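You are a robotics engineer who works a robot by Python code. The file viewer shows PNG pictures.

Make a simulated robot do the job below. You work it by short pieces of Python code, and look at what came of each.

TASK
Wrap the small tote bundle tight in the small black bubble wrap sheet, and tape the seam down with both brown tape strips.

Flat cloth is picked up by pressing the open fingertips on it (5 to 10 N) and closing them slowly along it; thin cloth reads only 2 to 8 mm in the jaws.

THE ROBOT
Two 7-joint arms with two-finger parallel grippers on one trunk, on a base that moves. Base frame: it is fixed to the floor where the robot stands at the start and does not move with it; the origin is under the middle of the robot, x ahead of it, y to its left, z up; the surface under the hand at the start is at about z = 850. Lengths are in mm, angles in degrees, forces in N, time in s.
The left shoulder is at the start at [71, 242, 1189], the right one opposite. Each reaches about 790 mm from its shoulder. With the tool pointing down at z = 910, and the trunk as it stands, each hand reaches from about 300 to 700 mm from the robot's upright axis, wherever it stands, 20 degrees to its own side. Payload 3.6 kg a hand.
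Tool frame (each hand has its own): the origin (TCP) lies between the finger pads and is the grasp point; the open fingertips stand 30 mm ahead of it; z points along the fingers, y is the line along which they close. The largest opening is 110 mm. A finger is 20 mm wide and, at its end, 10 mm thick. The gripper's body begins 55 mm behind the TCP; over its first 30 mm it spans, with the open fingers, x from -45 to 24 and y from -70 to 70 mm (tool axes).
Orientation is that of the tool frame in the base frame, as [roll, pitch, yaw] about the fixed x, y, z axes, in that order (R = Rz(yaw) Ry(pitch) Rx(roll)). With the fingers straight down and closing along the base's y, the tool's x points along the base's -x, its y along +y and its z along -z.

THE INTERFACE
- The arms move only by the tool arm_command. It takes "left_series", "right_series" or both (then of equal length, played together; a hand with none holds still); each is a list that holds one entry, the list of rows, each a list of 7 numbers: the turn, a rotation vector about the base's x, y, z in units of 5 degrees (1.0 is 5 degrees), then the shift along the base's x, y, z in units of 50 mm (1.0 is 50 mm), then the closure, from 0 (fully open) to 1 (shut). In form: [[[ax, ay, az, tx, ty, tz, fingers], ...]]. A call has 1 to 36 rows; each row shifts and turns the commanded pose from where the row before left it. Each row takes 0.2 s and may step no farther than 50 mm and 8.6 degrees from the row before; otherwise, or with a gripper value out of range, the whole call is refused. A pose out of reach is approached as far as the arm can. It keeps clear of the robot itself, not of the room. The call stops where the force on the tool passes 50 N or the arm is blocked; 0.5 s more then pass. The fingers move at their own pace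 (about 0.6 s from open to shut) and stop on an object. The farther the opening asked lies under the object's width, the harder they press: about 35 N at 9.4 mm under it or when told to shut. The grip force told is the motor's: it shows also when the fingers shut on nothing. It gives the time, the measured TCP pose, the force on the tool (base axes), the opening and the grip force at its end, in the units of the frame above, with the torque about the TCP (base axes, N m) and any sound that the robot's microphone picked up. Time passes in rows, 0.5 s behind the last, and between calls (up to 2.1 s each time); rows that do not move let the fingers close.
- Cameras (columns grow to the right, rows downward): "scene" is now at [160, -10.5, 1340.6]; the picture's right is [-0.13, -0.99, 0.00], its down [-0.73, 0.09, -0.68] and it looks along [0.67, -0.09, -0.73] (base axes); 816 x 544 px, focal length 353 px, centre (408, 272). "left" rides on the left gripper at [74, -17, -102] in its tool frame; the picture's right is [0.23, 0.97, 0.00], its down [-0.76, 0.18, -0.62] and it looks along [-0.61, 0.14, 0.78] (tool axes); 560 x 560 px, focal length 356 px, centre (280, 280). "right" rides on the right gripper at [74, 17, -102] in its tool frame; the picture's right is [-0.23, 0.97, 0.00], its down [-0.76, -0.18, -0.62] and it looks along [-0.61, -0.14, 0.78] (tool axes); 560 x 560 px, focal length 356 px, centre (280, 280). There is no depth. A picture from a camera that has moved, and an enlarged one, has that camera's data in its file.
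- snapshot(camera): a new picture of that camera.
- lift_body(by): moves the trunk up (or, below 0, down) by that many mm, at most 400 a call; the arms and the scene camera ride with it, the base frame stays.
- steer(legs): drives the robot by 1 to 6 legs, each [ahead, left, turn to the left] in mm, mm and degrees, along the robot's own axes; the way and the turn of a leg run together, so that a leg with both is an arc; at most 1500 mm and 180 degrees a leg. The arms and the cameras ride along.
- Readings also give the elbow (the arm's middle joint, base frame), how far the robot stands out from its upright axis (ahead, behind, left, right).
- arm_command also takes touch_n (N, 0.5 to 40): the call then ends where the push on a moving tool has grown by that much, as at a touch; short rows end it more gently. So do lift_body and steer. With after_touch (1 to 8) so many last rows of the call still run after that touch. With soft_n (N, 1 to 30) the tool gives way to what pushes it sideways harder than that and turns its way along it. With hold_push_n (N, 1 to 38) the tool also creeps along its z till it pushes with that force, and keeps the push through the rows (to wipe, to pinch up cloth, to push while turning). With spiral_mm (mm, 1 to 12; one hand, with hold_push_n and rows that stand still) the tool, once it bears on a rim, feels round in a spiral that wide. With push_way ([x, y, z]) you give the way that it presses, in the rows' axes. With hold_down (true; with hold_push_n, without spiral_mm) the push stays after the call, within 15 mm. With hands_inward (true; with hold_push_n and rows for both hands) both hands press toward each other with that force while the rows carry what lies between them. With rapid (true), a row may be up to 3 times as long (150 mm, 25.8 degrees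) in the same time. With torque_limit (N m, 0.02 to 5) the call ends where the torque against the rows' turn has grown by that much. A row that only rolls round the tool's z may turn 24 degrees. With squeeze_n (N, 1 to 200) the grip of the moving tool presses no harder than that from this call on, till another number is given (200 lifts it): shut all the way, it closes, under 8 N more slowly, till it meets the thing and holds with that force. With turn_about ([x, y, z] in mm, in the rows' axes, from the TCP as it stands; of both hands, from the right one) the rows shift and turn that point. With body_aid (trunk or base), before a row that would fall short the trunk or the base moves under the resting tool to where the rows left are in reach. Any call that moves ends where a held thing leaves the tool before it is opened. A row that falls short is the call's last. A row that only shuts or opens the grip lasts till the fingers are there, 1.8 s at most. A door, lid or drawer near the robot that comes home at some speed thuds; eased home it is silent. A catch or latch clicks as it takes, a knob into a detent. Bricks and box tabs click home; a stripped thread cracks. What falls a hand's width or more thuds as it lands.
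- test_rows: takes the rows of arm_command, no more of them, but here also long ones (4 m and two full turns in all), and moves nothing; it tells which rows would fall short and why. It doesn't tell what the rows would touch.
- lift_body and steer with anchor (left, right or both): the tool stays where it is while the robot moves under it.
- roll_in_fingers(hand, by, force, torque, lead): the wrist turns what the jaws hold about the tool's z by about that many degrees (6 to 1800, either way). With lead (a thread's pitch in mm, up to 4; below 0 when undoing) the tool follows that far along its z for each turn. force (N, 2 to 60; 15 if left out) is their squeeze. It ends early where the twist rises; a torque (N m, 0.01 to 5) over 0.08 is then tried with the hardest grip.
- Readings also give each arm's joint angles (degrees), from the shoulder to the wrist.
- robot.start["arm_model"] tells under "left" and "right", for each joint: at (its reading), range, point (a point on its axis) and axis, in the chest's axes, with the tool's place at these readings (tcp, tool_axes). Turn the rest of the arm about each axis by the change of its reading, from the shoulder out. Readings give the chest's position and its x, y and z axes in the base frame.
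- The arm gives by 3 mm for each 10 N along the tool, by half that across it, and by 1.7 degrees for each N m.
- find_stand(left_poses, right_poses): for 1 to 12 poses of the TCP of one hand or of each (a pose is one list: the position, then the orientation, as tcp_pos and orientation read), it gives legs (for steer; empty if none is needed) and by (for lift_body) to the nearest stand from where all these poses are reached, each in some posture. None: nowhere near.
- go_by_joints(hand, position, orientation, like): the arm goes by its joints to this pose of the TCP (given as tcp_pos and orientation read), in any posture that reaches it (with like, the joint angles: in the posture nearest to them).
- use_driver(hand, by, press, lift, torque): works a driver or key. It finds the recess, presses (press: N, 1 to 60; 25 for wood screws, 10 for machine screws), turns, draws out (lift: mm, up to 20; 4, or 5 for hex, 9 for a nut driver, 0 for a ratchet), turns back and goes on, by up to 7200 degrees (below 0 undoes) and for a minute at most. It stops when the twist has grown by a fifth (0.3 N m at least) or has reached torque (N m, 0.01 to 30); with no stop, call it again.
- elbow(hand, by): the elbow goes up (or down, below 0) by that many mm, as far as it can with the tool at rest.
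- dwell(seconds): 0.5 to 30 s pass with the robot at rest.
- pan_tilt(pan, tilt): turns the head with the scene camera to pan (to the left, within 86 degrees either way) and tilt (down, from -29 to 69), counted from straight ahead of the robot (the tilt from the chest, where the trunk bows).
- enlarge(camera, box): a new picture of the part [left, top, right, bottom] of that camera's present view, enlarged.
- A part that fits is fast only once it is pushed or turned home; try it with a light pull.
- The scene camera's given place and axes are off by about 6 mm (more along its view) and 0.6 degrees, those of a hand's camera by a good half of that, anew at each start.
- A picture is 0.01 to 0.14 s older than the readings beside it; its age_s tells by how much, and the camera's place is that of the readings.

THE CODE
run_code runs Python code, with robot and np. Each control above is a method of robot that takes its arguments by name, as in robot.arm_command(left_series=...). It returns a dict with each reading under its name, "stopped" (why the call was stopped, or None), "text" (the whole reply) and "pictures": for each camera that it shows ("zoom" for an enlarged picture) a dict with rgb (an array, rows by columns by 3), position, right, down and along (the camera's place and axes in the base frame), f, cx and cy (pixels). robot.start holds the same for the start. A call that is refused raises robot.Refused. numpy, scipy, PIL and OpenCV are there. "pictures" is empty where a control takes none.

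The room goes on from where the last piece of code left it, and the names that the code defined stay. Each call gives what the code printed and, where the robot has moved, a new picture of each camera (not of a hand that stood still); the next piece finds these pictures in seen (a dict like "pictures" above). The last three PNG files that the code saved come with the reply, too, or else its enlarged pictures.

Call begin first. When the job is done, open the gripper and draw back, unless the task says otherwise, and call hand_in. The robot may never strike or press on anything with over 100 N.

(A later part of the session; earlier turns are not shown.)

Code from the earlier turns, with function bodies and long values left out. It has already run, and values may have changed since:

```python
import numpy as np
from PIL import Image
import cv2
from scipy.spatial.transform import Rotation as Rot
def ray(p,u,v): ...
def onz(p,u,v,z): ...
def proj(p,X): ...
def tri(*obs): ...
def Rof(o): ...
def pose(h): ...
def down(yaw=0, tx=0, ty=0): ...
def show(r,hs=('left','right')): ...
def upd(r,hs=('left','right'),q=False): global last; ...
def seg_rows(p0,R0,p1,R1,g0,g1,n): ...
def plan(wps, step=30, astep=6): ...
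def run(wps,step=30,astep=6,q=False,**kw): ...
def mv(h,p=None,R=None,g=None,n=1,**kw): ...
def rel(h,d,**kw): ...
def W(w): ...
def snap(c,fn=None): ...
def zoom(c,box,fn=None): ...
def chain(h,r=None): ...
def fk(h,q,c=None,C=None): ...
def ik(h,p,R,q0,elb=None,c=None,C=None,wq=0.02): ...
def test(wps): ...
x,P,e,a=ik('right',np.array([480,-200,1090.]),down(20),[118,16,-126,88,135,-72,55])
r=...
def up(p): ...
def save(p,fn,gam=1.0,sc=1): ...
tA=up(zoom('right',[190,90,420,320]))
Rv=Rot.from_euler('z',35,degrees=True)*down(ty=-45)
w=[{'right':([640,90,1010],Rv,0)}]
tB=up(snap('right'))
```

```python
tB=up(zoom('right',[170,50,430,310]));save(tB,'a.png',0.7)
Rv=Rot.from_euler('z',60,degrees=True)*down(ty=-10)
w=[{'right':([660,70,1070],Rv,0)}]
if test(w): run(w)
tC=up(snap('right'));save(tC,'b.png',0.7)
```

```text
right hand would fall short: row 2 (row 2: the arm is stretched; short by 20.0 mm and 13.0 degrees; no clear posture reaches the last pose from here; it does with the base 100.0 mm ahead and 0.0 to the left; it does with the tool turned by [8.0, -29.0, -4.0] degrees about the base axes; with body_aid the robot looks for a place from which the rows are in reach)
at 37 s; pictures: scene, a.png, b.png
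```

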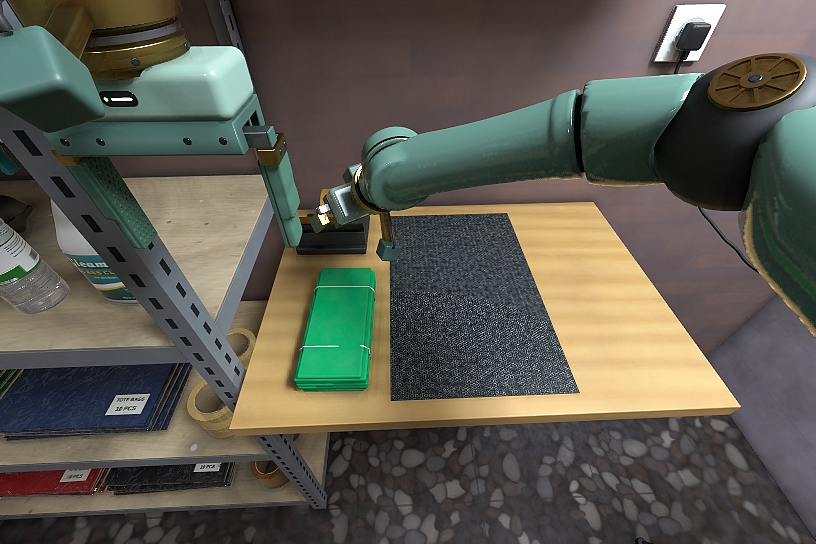

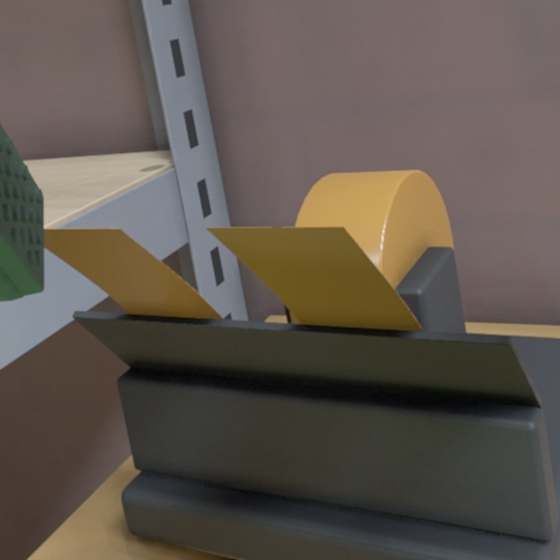

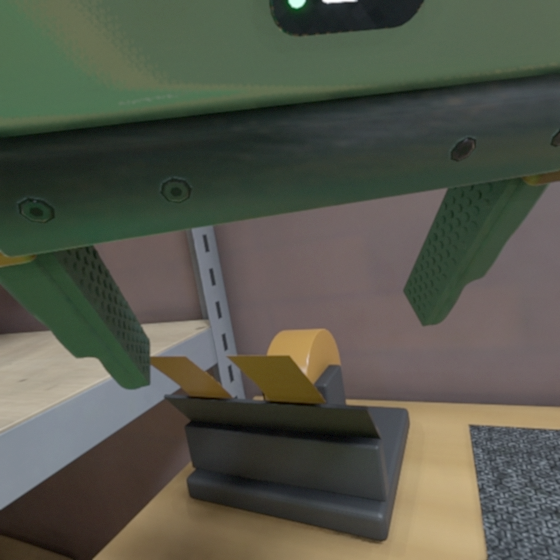

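```python
tB=up(zoom('right',[170,50,430,310]))
w=[{'right':([520,-100,1050],down(20),0)},{'right':([430,-200,1050],down(130),0)},{'right':([400,-200,1050],Rot.from_euler('z',150,degrees=True)*down(ty=-20),0)}]
if test(w): run(w)
tS=zoom('scene',[270,175,390,255],'a.png')
bd=up(snap('right'));save(bd,'b.png',0.7)
```

```text
t 44.4 stopped None
  right pos [400.0, -201.9, 1049.7] ori [179.7, 19.5, -30.0] F [-0.3, 0.2, -0.8] w 109.9 gf 0.0 elb [287.9, -467.5, 1223.7]
at 44 s; pictures: scene, right, a.png, b.png
```

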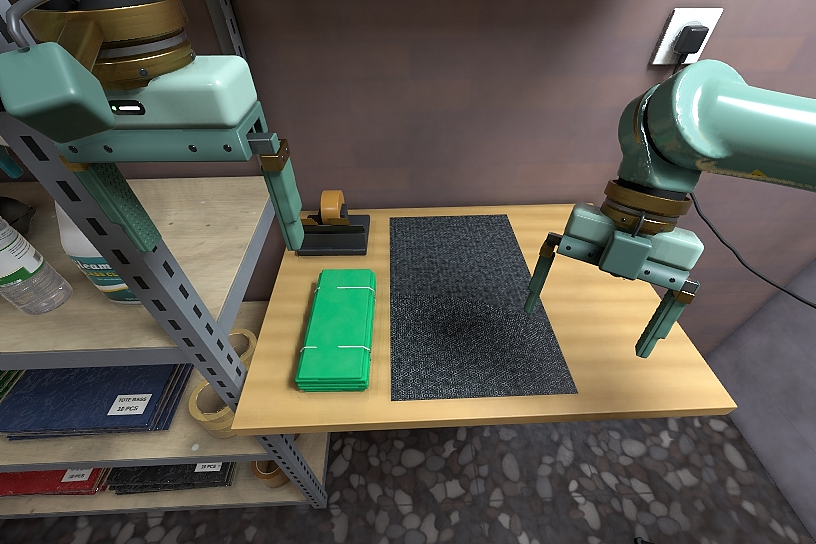

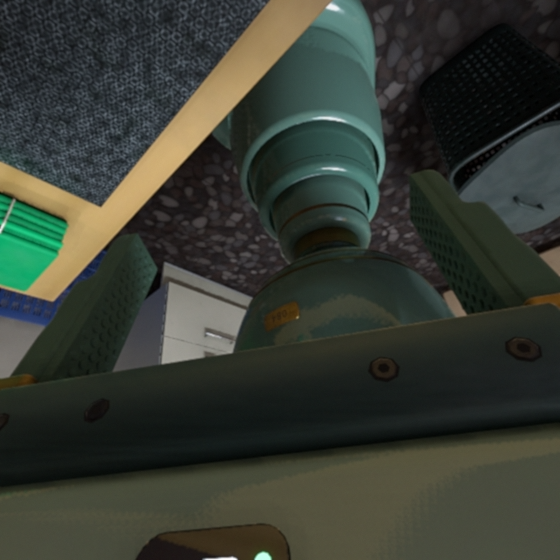

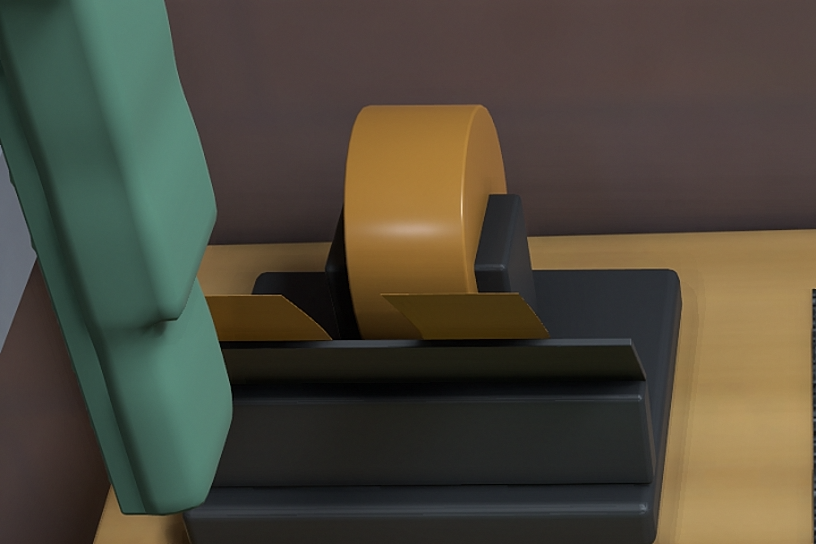

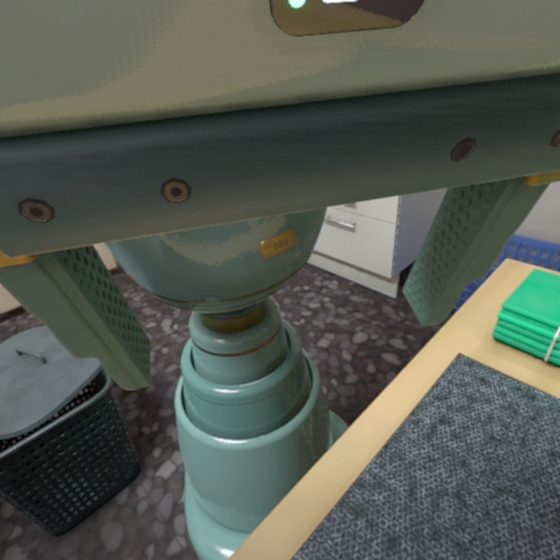

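```python
print('R strip tipL',tri((tS,382,294),(tB,207,228)))
print('R strip tipR',tri((tS,518,293),(tB,343,227)))
print('L strip tipR',tri((tS,281,295),(tB,121,229)))
print('L strip tipL',tri((tA,29,71),(tB,44,230)))
print('plate R top',tri((tS,630,339),(tB,510,338),(tA,415,313)))
print('plate L top',tri((tB,75,313),(tA,136,154)))
print('plate R bottom',tri((tS,646,380),(tB,541,405),(tA,503,392)))
print('bin',onz(bd,140,477,0),onz(bd,58,534,0))
print('base',onz(bd,345,425,150),onz(bd,187,520,150))
for x in (100,130,160,190,220):
    print(x,[proj(bd,[x,0,z]) for z in (850,950,1000)])
```

```text
R strip tipL (array([672.6, 144. , 973. ]), [1.1, 1.1])
R strip tipR (array([673.3, 108.2, 972.8]), [1.4, 1.4])
L strip tipR (array([672.2, 170.5, 972.9]), [1.0, 1.0])
L strip tipL (array([669.4, 193.5, 975.5]), [0.8, 0.8])
plate R top (array([707.1,  84.8, 931.1]), [1.8, 2.0, 0.3])
plate L top (array([704.9, 227.7, 932.3]), [0.2, 0.2])
plate R bottom (array([729.1,  84.9, 899.6]), [1.9, 2.1, 0.6])
bin [-356.6 -248.3    0. ] [-367.9 -494.4    0. ]
base [ 57.3 279.4 150. ] [ -51.2 -209.6  150. ]
100 [array([256.6, 269.4]), array([248.1, 206.5]), array([243.1, 169.6])]
130 [array([269.5, 276.2]), array([262.1, 211.4]), array([257.7, 173.1])]
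160 [array([283.4, 283.6]), array([277.3, 216.8]), array([273.7, 177.1])]
190 [array([298.4, 291.5]), array([293.9, 222.7]), array([291.3, 181.4])]
220 [array([314.7, 300.2]), array([312.2, 229.2]), array([310.7, 186.2])]
at 44 s; pictures: none, as the robot has not moved
```

```python
w=[{'right':([450,-150,1050],down(90),0)},{'right':([470,-40,1020],down(20),0)}]
if test(w): run(w)
zb=zoom('scene',[260,255,420,405],'a.png')
Rv=Rot.from_euler('z',90,degrees=True)*down(ty=-20)
w=[{'right':([500,20,960],Rv,0)}]
if test(w): run(w)
b1=up(snap('right'));save(b1,'b.png',0.8,2)
```

```text
t 49.5 stopped None
  right pos [468.9, -39.2, 1018.5] ori [-179.8, 0.0, -159.9] F [-0.1, 0.5, -0.1] w 109.9 gf 0.1 elb [358.3, -284.7, 1310.9]
t 52.6 stopped None
  right pos [501.6, 20.7, 959.8] ori [-179.9, 20.0, -89.9] F [-0.2, 0.3, 0.1] w 109.9 gf 0.1 elb [376.9, -302.9, 1186.9]
at 53 s; pictures: scene, right, a.png, b.png
```

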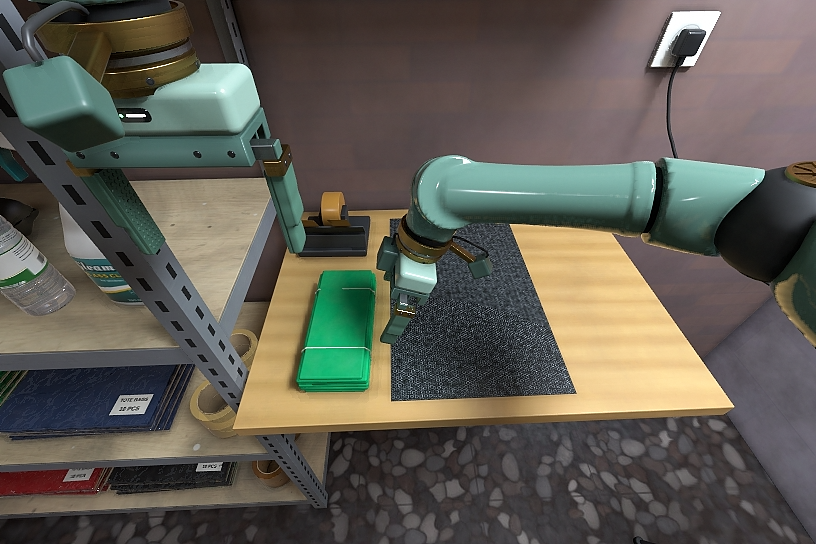

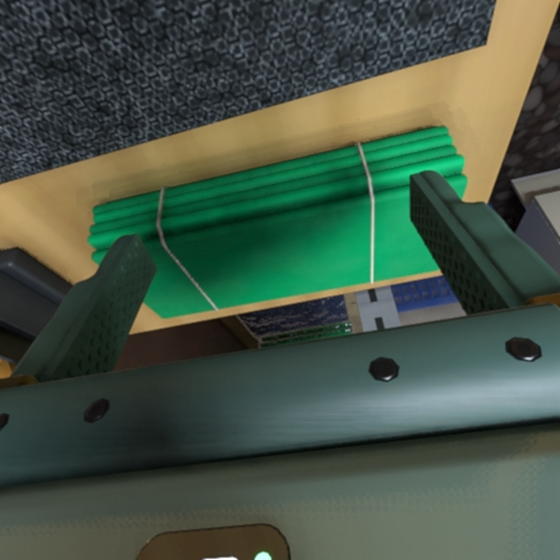

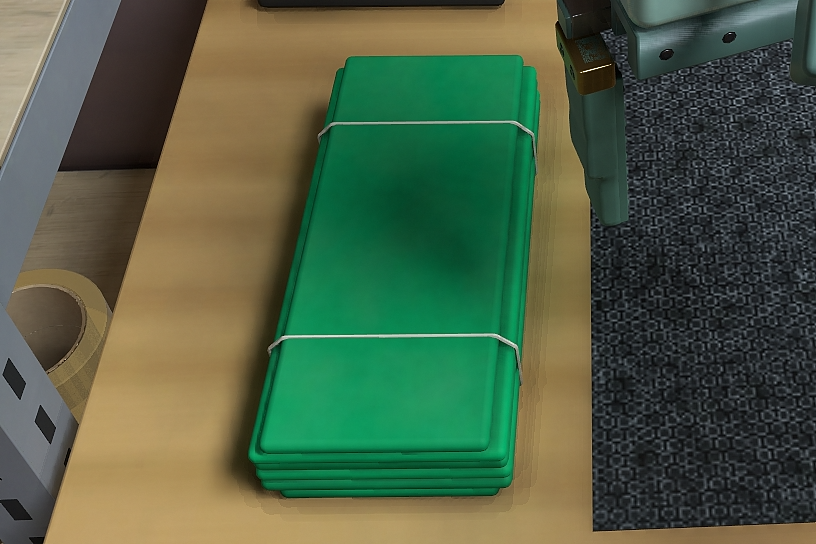

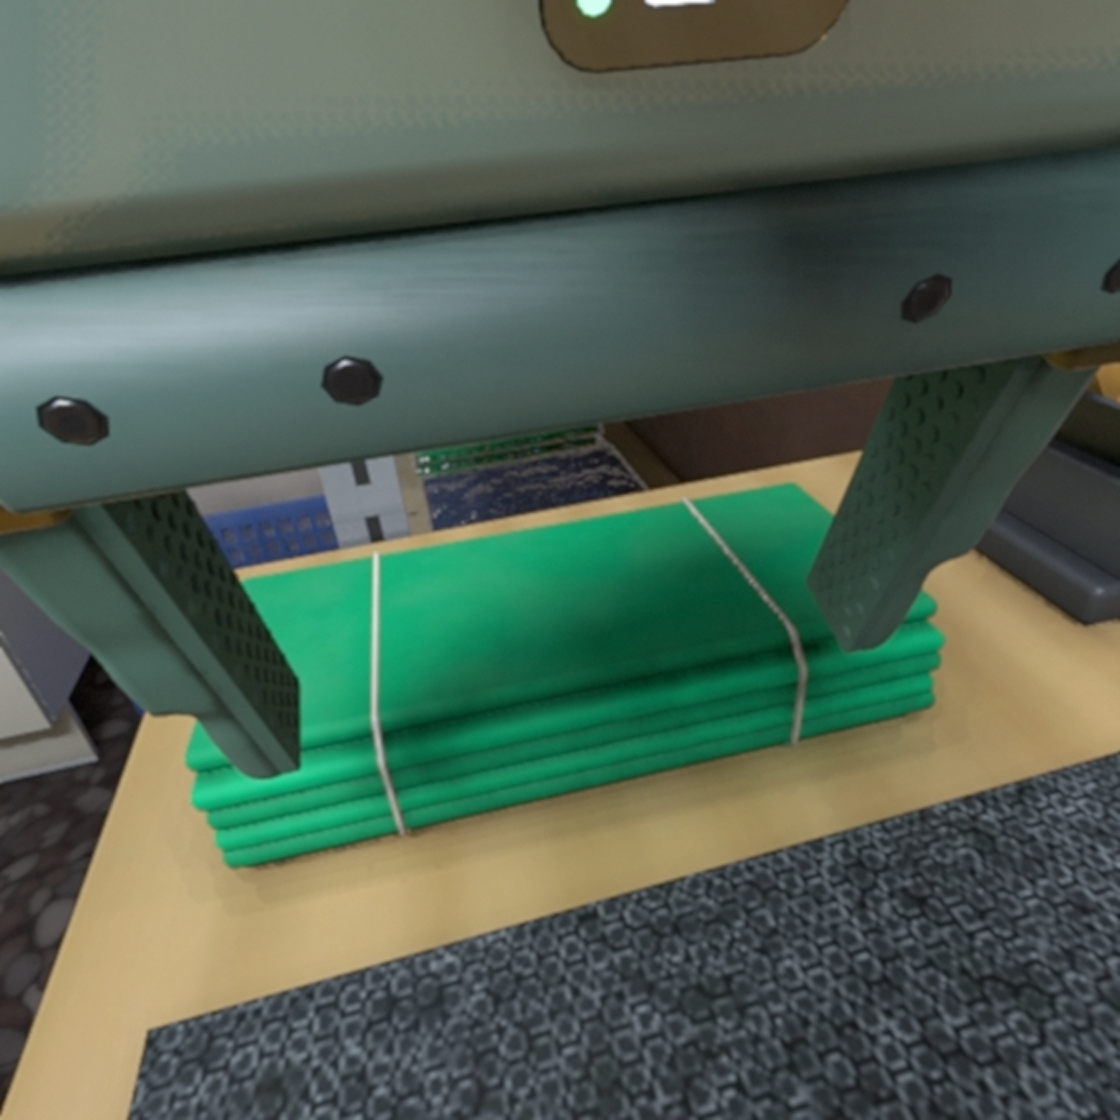

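```python
for n,a,b in [('near string topL',(285,337),(376,555)),('near string topR',(497,335),(376,718)),('near string 2ndR',(517,347),(381,760)),('near string lowR',(521,384),(402,834)),
  ('far string topL',(333,123),(686,501)),('far string topR',(515,122),(791,628)),('far 2ndR',(534,135),(804,670)),('far lowR',(536,176),(795,744)),('far corner L',(347,56),(793,483)),('sheet',(594,531),(149,1029))]:
    print(n,tri((zb,*a),(b1,b[0]/2,b[1]/2)))
for n,a,z in [('nearL2',(269,352),888),('farL2',(319,137),888),('near end L',(249,457),890),('near end R',(507,460),890),('far end R',(523,57),900),('near top L',(260,447),900),('near top R',(490,445),900)]:
    print(n,onz(zb,*a,z))
print(onz(b1,149/2,1029/2,850),onz(zb,594,531,850))
```

```text
near string topL (array([454.6, 153.5, 896.3]), [0.7, 0.7])
near string topR (array([455.2,  65.3, 896.1]), [0.4, 0.4])
near string 2ndR (array([454.7,  57.7, 887.9]), [0.6, 0.6])
near string lowR (array([454.8,  58. , 857.6]), [0.1, 0.1])
far string topL (array([576.7, 155.1, 895.2]), [1.4, 1.4])
far string topR (array([576.1,  66.9, 896.2]), [1.2, 1.2])
far 2ndR (array([576.6,  58.5, 886.4]), [1.5, 1.5])
far lowR (array([578. ,  60. , 853.8]), [1.6, 1.6])
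far corner L (array([623.4, 156.2, 894.5]), [1.3, 1.3])
sheet (array([391.5,  24.1, 850.2]), [0.1, 0.1])
nearL2 [451.9 161.1 888. ]
farL2 [572.2 162.3 888. ]
near end L [403.3 158.2 890. ]
near end R [401.9  57.2 890. ]
far end R [615.1  65.4 900. ]
near top L [402.2 151.5 900. ]
near top R [402.9  63.  900. ]
[391.4  24.2 850. ] [391.6  24.2 850. ]
at 53 s; pictures: none, as the robot has not moved
```

```python
w=[{'right':([560,-120,980],down(92),0)},{'right':([620,-215,930],down(92),0)},{'right':([620,-215,895],None,0)}]
if test(w): run(w)
r=rel('right',[0,0,-25],step=2,touch_n=4)
r=robot.dwell(seconds=1);upd(r,('right',))
```

```text
t 55.7 stopped None
  right pos [619.3, -213.9, 897.6] ori [179.9, 0.0, -88.4] F [-0.9, -0.5, -0.1] w 109.9 gf 0.1 elb [367.1, -339.9, 1155.9]
t 58.2 stopped stopped in row 10 (right hand): the force on the tool changed by as much as was asked; the commanded pose now lies on the row's line, as far along as the tool got
  right pos [620.0, -215.0, 882.3] ori [-180.0, 0.0, -88.4] F [-0.4, 0.5, 2.5] w 109.9 gf 0.0 elb [365.4, -334.6, 1145.2]
t 59.2 stopped None
  right pos [620.0, -215.0, 882.3] ori [-180.0, 0.0, -88.4] F [-1.6, -0.5, 1.3] w 109.9 gf 0.1 elb [365.4, -334.6, 1145.2]
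at 59 s; pictures: scene, right
```

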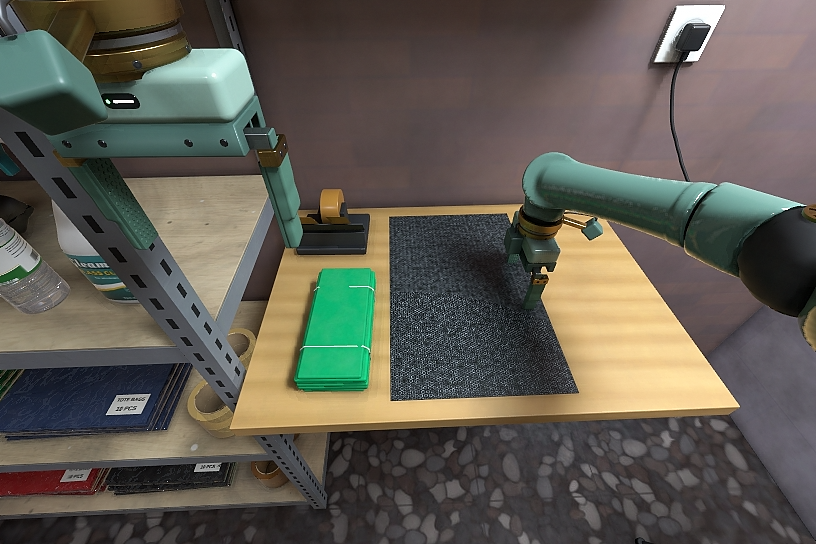

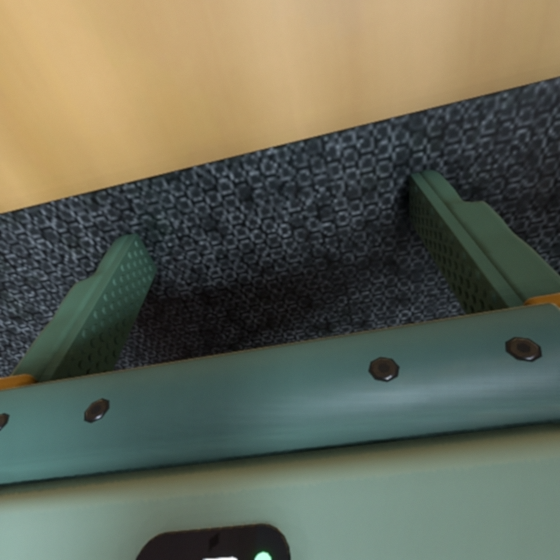

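```python
r=rel('right',[0,-60,0],step=5,hold_push_n=4)
print(r['text'])
```

```text
t 62.0 stopped None
  right pos [619.0, -274.6, 882.0] ori [-180.0, 0.1, -88.4] F [-0.1, 1.4, 3.0] w 109.9 gf 0.1 elb [354.8, -366.0, 1145.0]
time: 62.0
left_tcp_pos: [382.2, 154.0, 1192.3]
left_orientation: [-179.9, 0.0, -179.9]
left_force: [-1.2, -0.5, -0.5]
left_moment: [-0.02, 0.0, 0.01]
left_grip_width: 109.9
left_gripper_force: 0.0
left_joint angles: [135.8, 40.2, -97.0, 114.1, 161.9, -116.0, 112.2]
left_elbow: [275.6, 421.2, 1345.3]
right_tcp_pos: [619.0, -274.6, 882.0]
right_orientation: [-180.0, 0.1, -88.4]
right_force: [-0.1, 1.4, 3.0]
right_moment: [0.02, -0.01, -0.04]
right_grip_width: 109.9
right_gripper_force: 0.1
right_joint angles: [90.3, 29.0, -99.5, 54.0, 118.6, -89.5, -39.9]
right_elbow: [354.8, -366.0, 1145.0]
right joints allow a turn about the tool's z of: [230.0, -130.0]
trunk travel left (down, up): [-306.0, 458.0]
robot x, y, heading: [-2.6, -1.3, 0.1]
stands out: [690.0, 291.0, 485.0, 435.0]
chest position: [51.9, 0.6, 1193.4]
chest axes: [[0.9897, 0.0, -0.143], [0.0, 1.0, 0.0], [0.143, 0.0, 0.9897]]
head pan, tilt: [-0.1, 45.0]
at 62 s; pictures: scene, right
```

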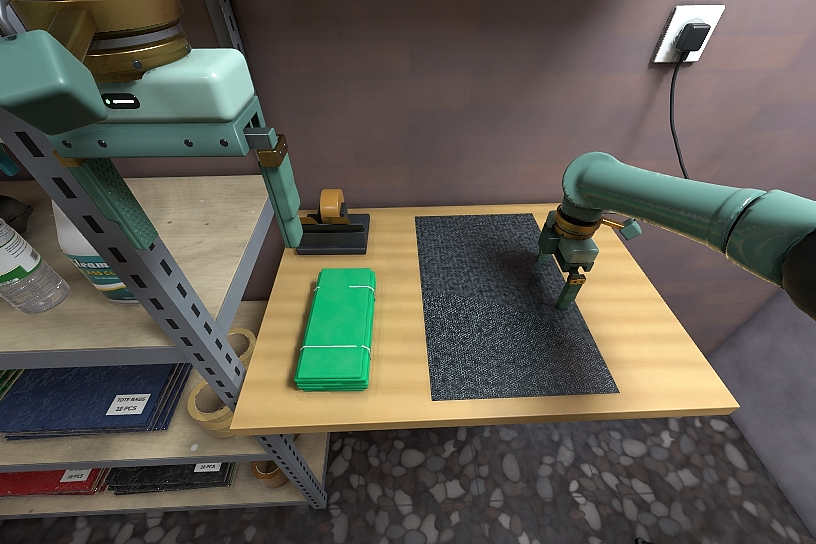

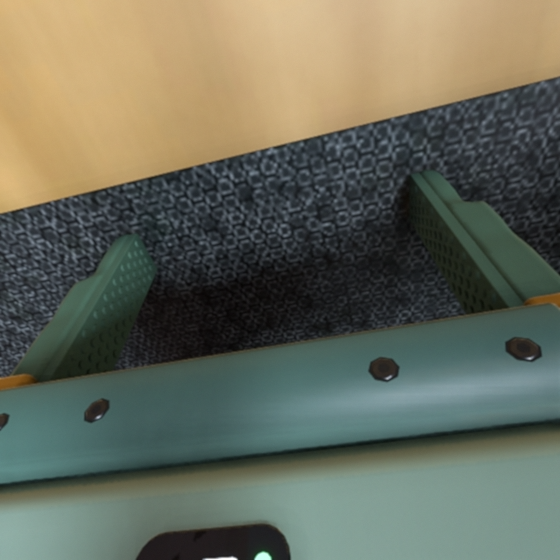

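```python
p,R=pose('right')
r=mv('right',p+[0,-90,0],Rot.from_euler('z',-2.2,degrees=True)*R,step=6,hold_push_n=4)
r=rel('right',[-60,0,0],step=5,hold_push_n=4)
```

```text
t 65.5 stopped None
  right pos [619.0, -365.1, 882.3] ori [179.9, 0.3, -90.3] F [-0.7, 1.4, 5.0] w 109.9 gf 0.0 elb [339.5, -397.8, 1139.5]
t 68.4 stopped None
  right pos [559.4, -365.4, 882.7] ori [-180.0, 0.3, -90.6] F [0.5, -0.1, 3.6] w 109.9 gf 0.1 elb [295.8, -456.6, 1149.1]
at 68 s; pictures: scene, right
```

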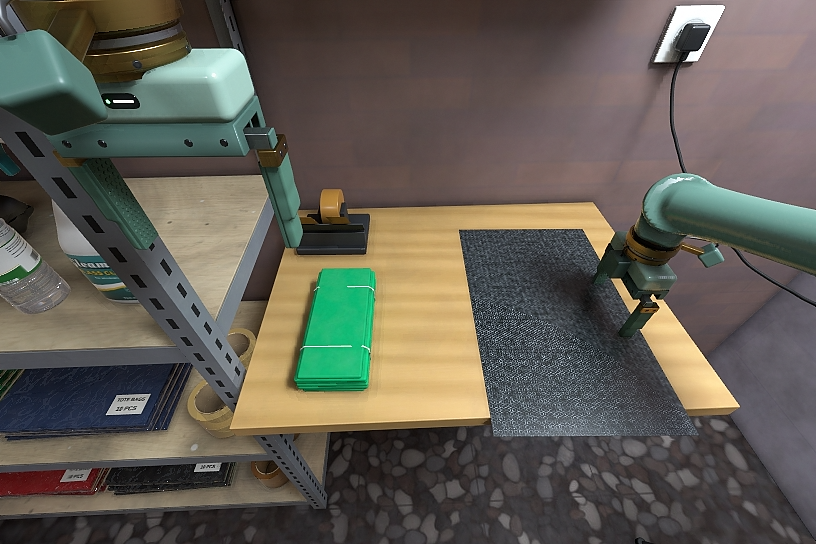

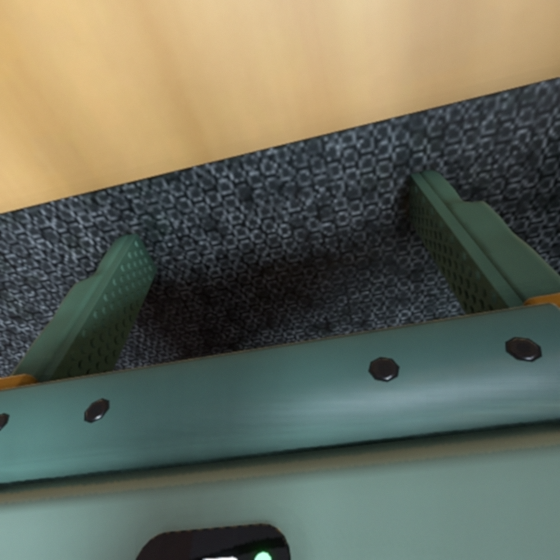

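```python
rel('right',[0,0,40],step=15)
w=[{'right':([470,-250,1040],down(20),0),'left':([300,190,1150],down(),0)}]
if test(w): run(w)
s2=snap('scene');z2=zoom('scene',[420,210,750,450],'a.png')
r2=snap('right')
```

```text
t 69.4 stopped None
  right pos [559.2, -364.9, 918.7] ori [-180.0, 0.3, -90.6] F [0.7, 0.6, 0.2] w 109.9 gf 0.1 elb [291.6, -463.2, 1164.5]
t 72.2 stopped None
  left pos [299.0, 190.4, 1150.7] ori [-179.9, 0.0, 180.0] F [0.0, -0.5, 0.6] w 109.9 gf 0.1 elb [236.3, 472.8, 1320.3]
  right pos [469.6, -249.9, 1041.1] ori [180.0, -0.3, -160.1] F [-0.3, -0.3, -0.9] w 109.9 gf 0.0 elb [278.9, -465.8, 1262.6]
at 72 s; pictures: scene, right, left, a.png
```

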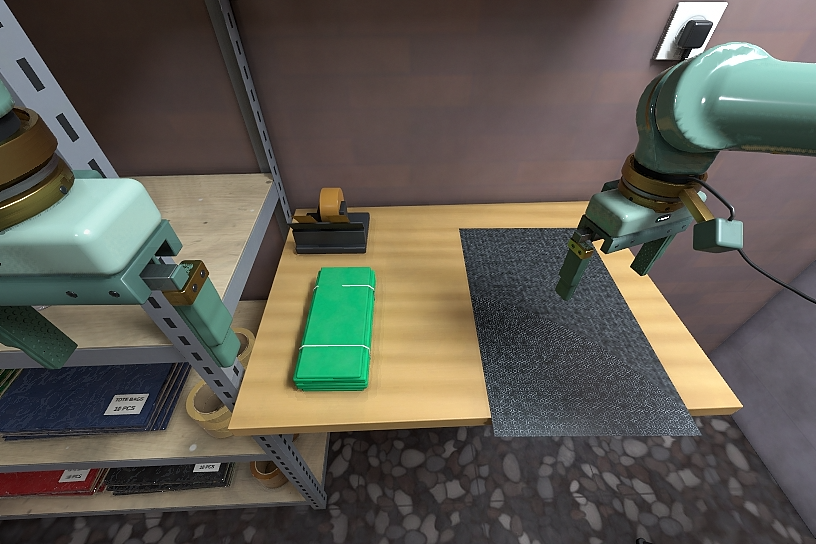

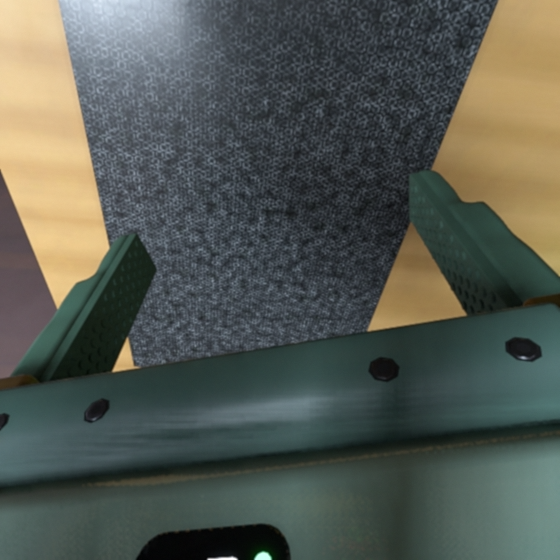

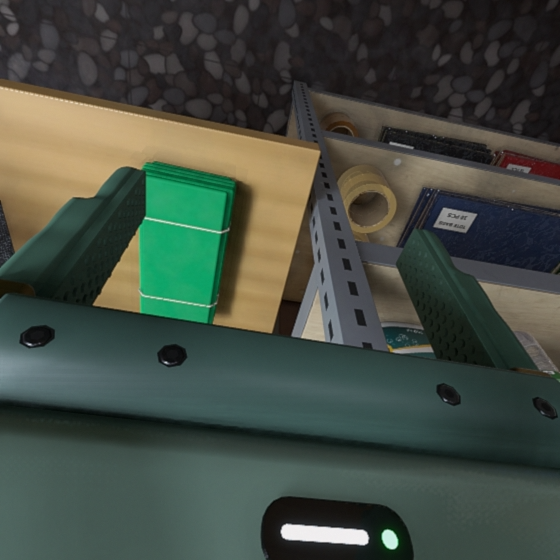

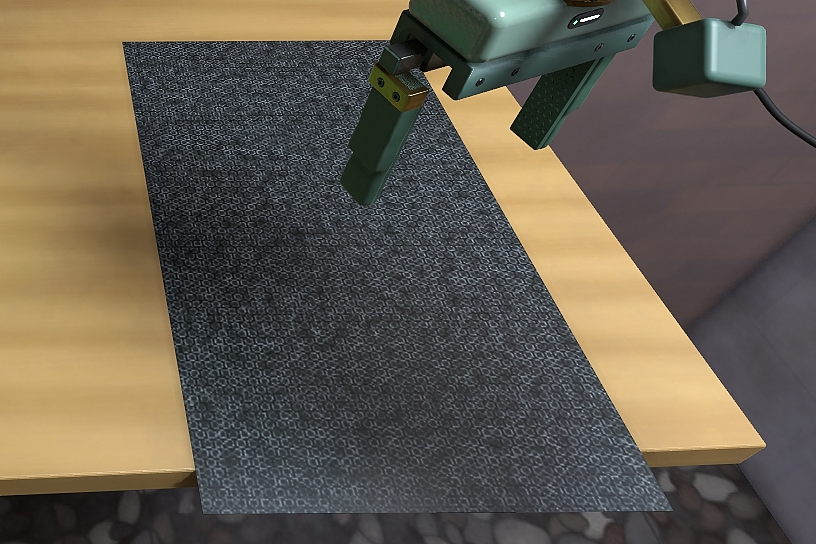

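```python
for n,a in dict(fl=(123,42),nl=(203,513),nr=(672,511),tl=(195,470),tr=(643,451),tc=(765,444)).items(): print(n,onz(z2,*a,851))
w=[{'right':([480,-50,1020],down(0),0)},{'right':([512,110,975],down(0.7),0)}]
if test(w): run(w)
z3=zoom('scene',[450,215,630,335]);save(z3,'a.png',0.6)
z4=zoom('scene',[460,310,710,450]);save(z4,'b.png',0.6)
b2=up(snap('right'));save(b2,'c.png',0.8,2)
```

```text
fl [ 789.3 -115.7  851. ]
nl [ 341.6 -116.2  851. ]
nr [ 342.3 -393.4  851. ]
tl [ 367.  -115.8  851. ]
tr [ 378.4 -396.7  851. ]
tc [ 382.7 -475.6  851. ]
t 75.4 stopped None
  right pos [512.8, 111.5, 975.9] ori [179.9, -0.3, -179.2] F [0.4, -0.2, -0.3] w 109.9 gf 0.0 elb [364.7, -134.3, 1216.0]
at 75 s; pictures: scene, right, a.png, b.png, c.png
```

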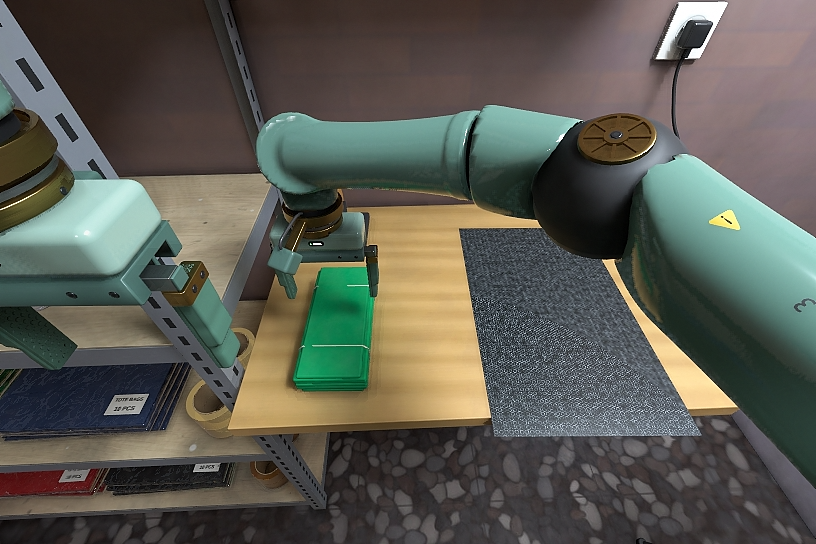

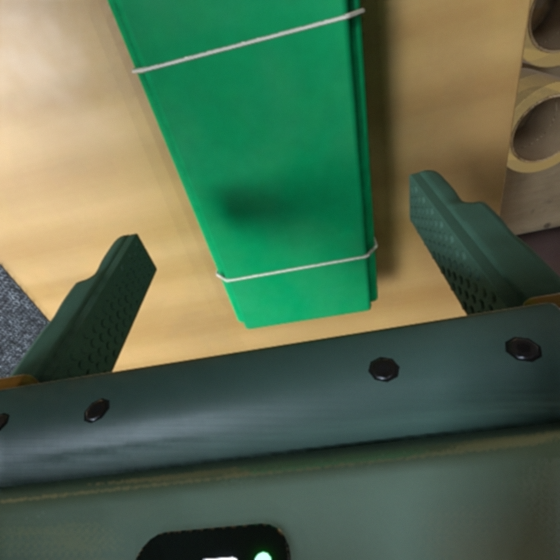

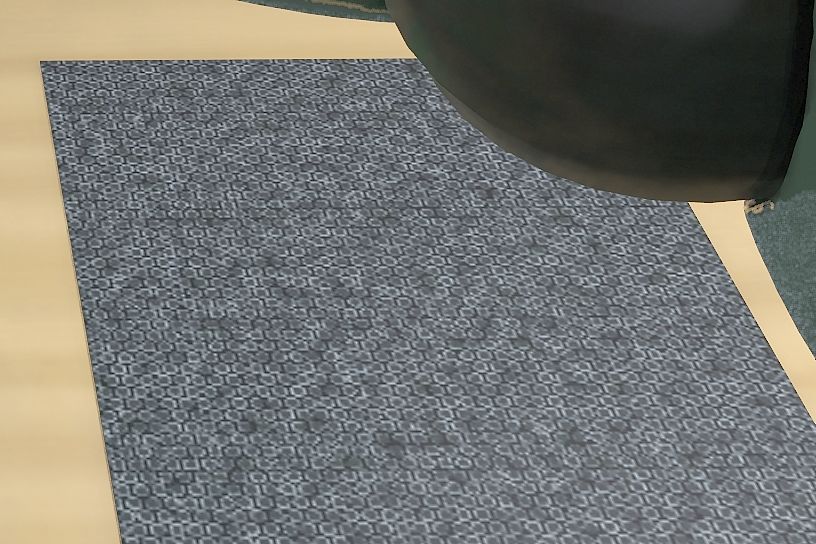

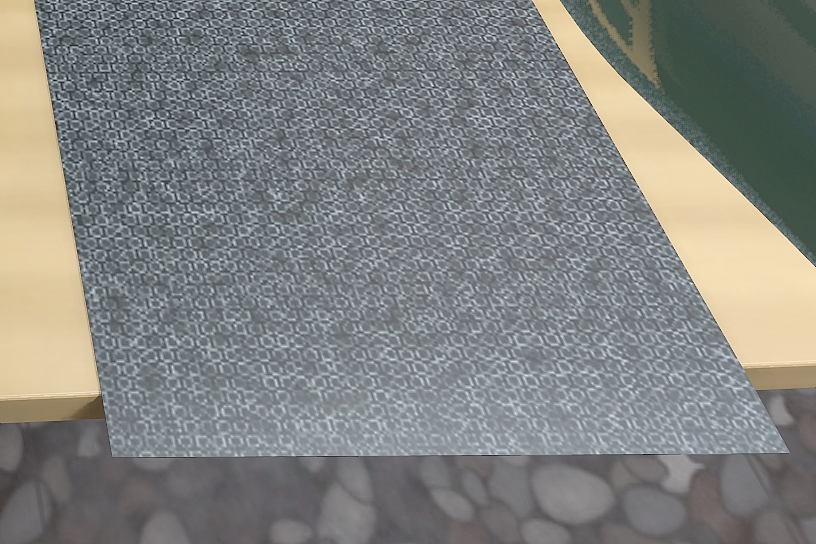

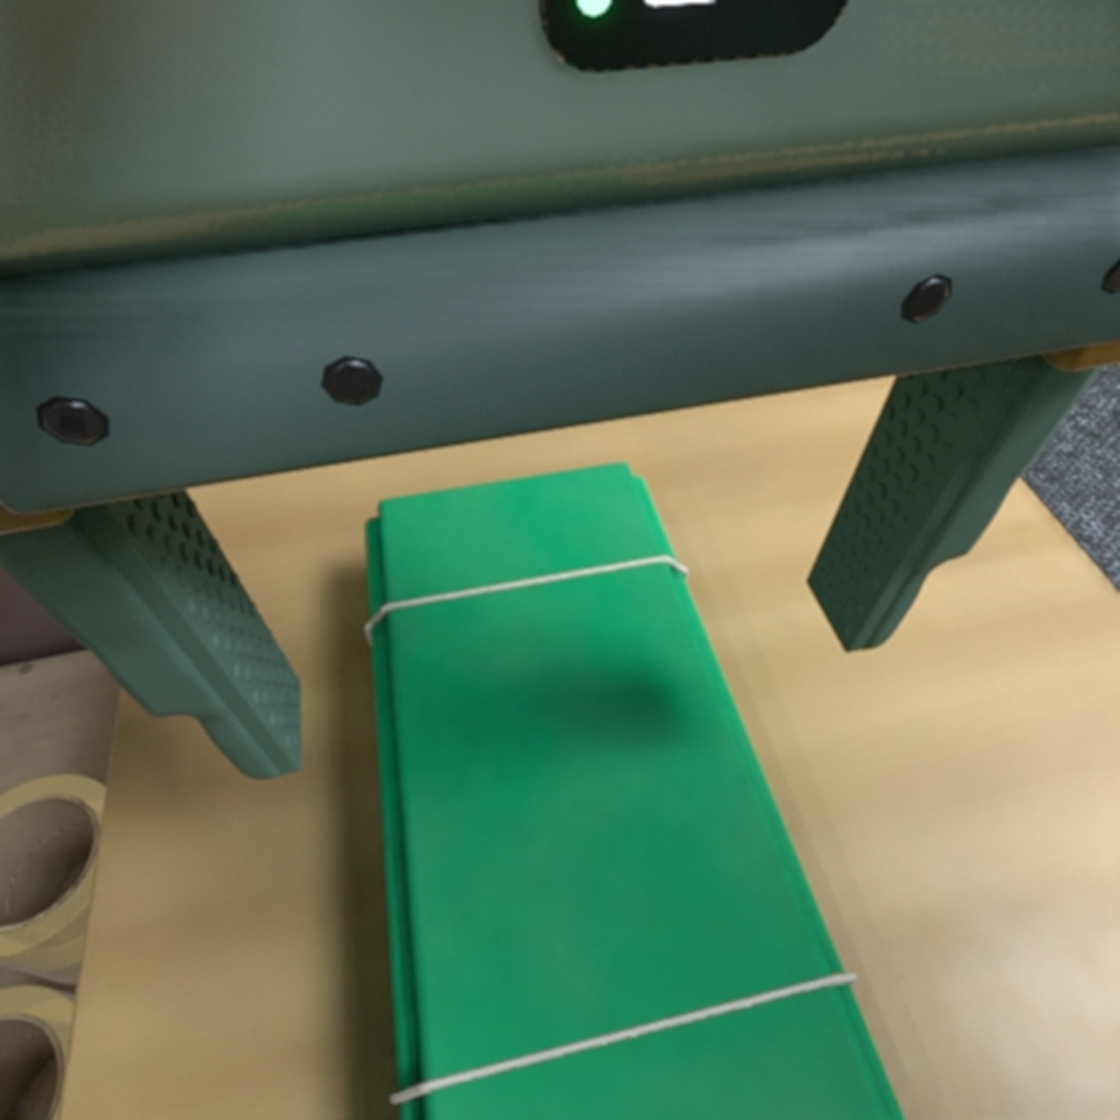

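```python
p,R=pose('right')
for n,a in dict(Lfar=(300,678),Lnear=(298,770),Rfar=(807,581),Rnear=(848,651)).items(): print(n,onz(b2,a[0]/2,a[1]/2,p[2]-30)-p)
for n,a,z in [('farL',(366,630),887),('farR',(688,571),887),('nearL',(391,1100),887),('nearR',(856,979),887),('endL',(381,500),896),('endR',(627,463),896)]: print(n,onz(b2,a[0]/2,a[1]/2,z))
```

```text
Lfar [  7.9  52.5 -30. ]
Lnear [-12.1  52.7 -30. ]
Rfar [  9.1 -60.6 -30. ]
Rnear [-10.  -61.3 -30. ]
farL [570.7 160.5 887. ]
farR [571.6  53.9 887. ]
nearL [450.1 160.9 887. ]
nearR [449.8  54.  887. ]
endL [617.3 151.4 896. ]
endR [617.   63.1 896. ]
at 75 s; pictures: none, as the robot has not moved
```

```python
mv('right',[512,111,935],down(0.3),step=15)
r=mv('right',[512,111,886],down(0.3),step=5,touch_n=5)
```

```text
t 76.4 stopped None
  right pos [510.0, 109.4, 933.8] ori [-179.9, 0.4, -179.0] F [0.1, 0.0, 0.4] w 109.9 gf 0.1 elb [365.8, -130.1, 1194.4]
t 78.8 stopped None
  right pos [513.5, 111.9, 886.3] ori [-179.9, 0.2, 179.9] F [0.3, -0.2, 0.0] w 109.9 gf 0.0 elb [361.2, -119.5, 1156.4]
at 79 s; pictures: scene, right
```

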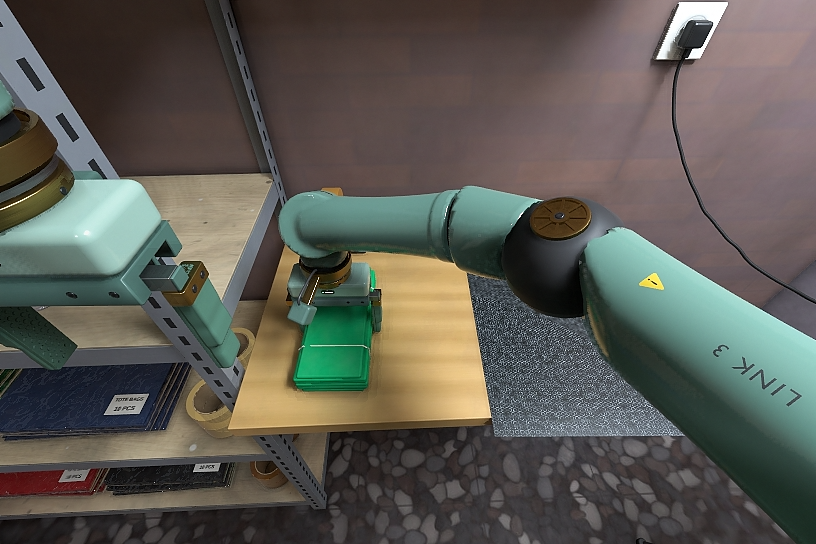

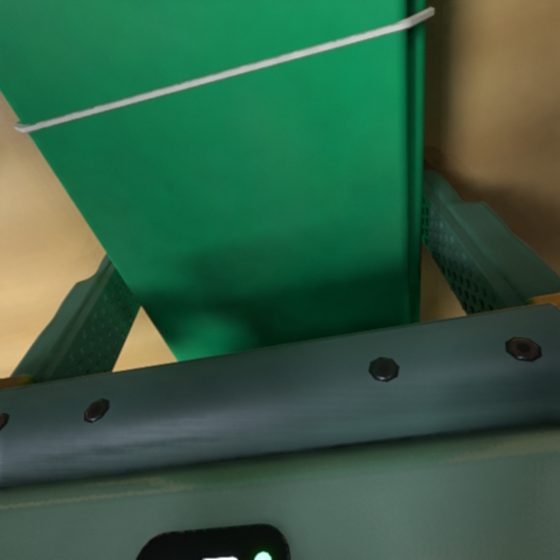

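```python
r=mv('right',g=1.0,n=3,squeeze_n=25)
r=robot.dwell(seconds=0.8);upd(r,('right',))
r=rel('right',[0,0,60],step=10)
r=robot.dwell(seconds=1);upd(r,('right',));print(r['right_moment'])
```

```text
t 80.7 stopped None
  right pos [513.6, 112.1, 886.3] ori [-179.9, -0.3, 179.8] F [0.1, -0.9, -0.8] w 76.8 gf 13.7 elb [356.4, -120.2, 1158.1]
t 81.5 stopped None
  right pos [513.4, 112.3, 886.3] ori [-179.9, -0.3, 179.7] F [-0.5, -0.2, 0.5] w 71.0 gf 22.2 elb [357.5, -118.3, 1154.9]
t 83.1 stopped None
  right pos [514.7, 112.0, 948.1] ori [-179.9, -0.3, 179.8] F [0.3, 0.8, -1.0] w 68.0 gf 18.4 elb [364.4, -128.9, 1191.7]
t 84.1 stopped None
  right pos [514.3, 111.5, 946.1] ori [-179.9, -0.3, 179.8] F [-0.7, -0.6, -1.0] w 68.0 gf 18.3 elb [364.4, -128.9, 1191.7]
[-0.01, 0.02, 0.02]
at 84 s; pictures: scene, right
```

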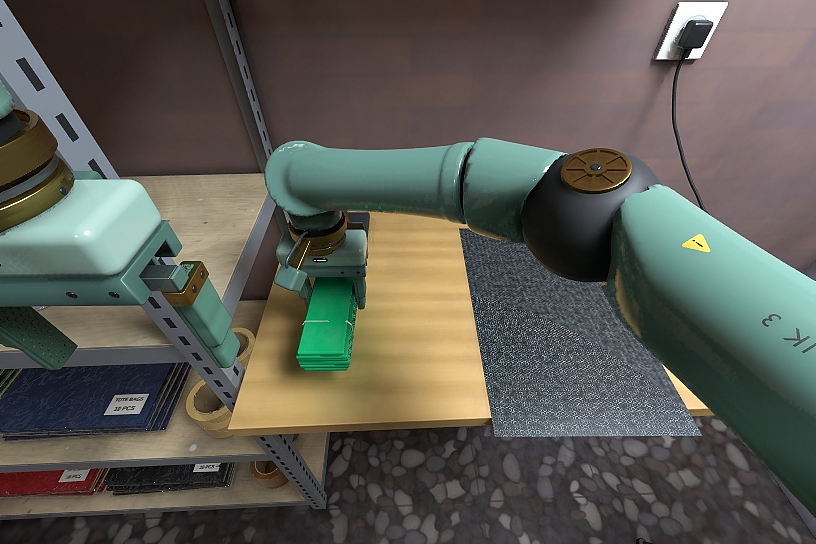

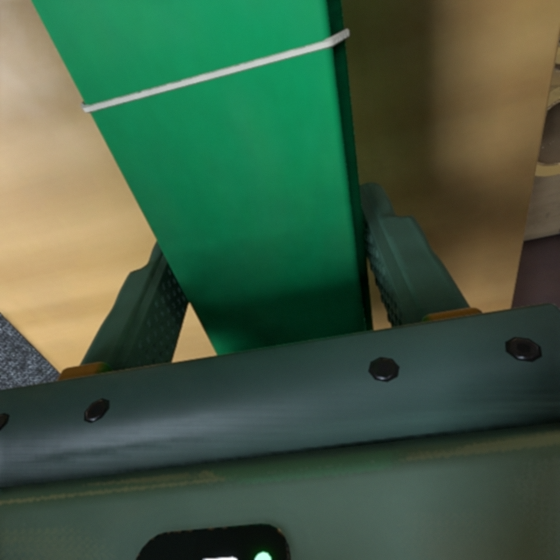

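```python
r=mv('right',g=1.0,n=4,squeeze_n=9)
r=robot.dwell(seconds=1);upd(r,('right',))
zoom('scene',[260,260,400,390],'a.png')
w=[{'right':([540,-60,950],down(30),None)},{'right':([596,-255.5,930],down(90),None)}]
if test(w): run(w,step=20,astep=4)
z5=zoom('scene',[440,210,740,450],'b.png')
```

```text
t 85.7 stopped None
  right pos [514.1, 111.9, 946.1] ori [179.9, 0.0, 179.9] F [1.2, -0.7, -1.2] w 72.0 gf 12.3 elb [366.1, -130.8, 1193.5]
t 86.7 stopped None
  right pos [514.5, 112.2, 946.8] ori [179.9, -0.1, 179.9] F [-0.2, -0.1, -1.2] w 72.8 gf 11.8 elb [365.2, -131.7, 1195.0]
t 88.3 stopped stopped in row 6 (right hand): the held thing left the tool; the commanded pose is now the measured one
  right pos [526.5, 27.4, 948.8] ori [179.8, 0.0, -165.1] F [-1.0, 0.4, 0.1] w 60.3 gf 0.1 elb [382.8, -220.0, 1202.8]
  !! stopped in row 6 (right hand): the held thing left the tool; the commanded pose is now the measured one
at 88 s; pictures: scene, right, a.png, b.png
```

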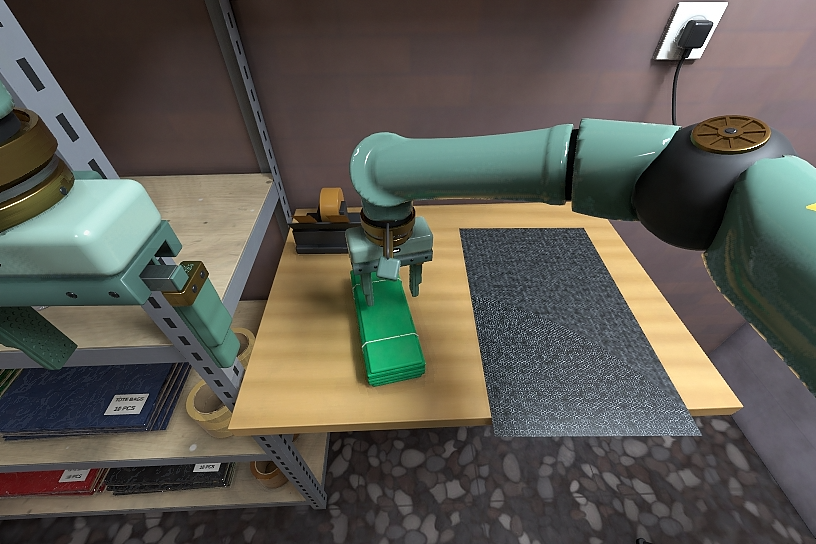

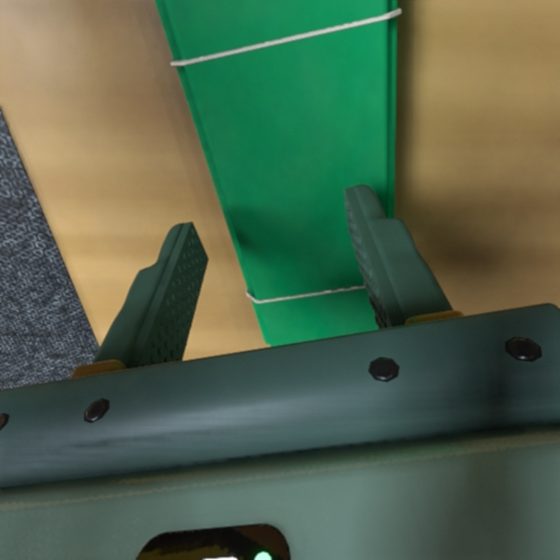

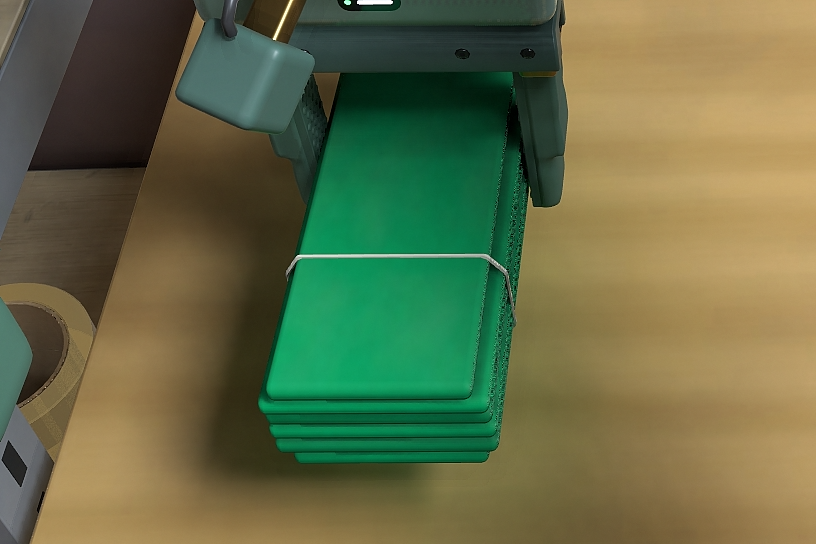

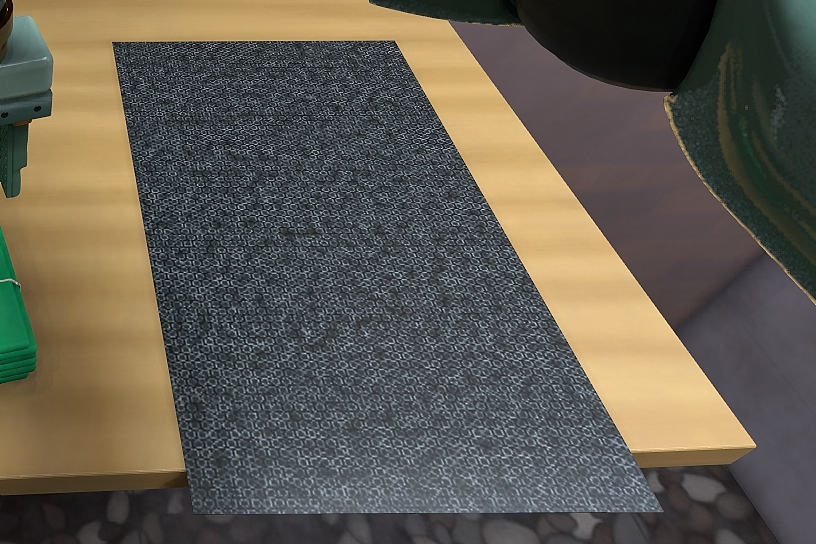

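```python
mv('right',[520,40,985],down(13),g=0,squeeze_n=200)
b3=up(snap('right'));save(b3,'a.png',0.8,2)
r=robot.dwell(seconds=10);upd(r,('right',))
b4=up(snap('right'));save(b4,'b.png',0.8,2)
z6=zoom('scene',[320,270,460,400],'c.png')
```

```text
t 91.4 stopped None
  right pos [521.1, 39.3, 985.7] ori [179.9, 0.3, -167.0] F [-0.6, -0.1, -0.7] w 110.2 gf 0.1 elb [381.3, -214.3, 1226.4]
t 101.4 stopped None
  right pos [521.2, 39.0, 985.5] ori [179.9, 0.3, -166.9] F [0.6, -0.3, -0.3] w 110.2 gf 0.0 elb [382.3, -209.6, 1228.3]
at 101 s; pictures: scene, right, a.png, b.png, c.png
```

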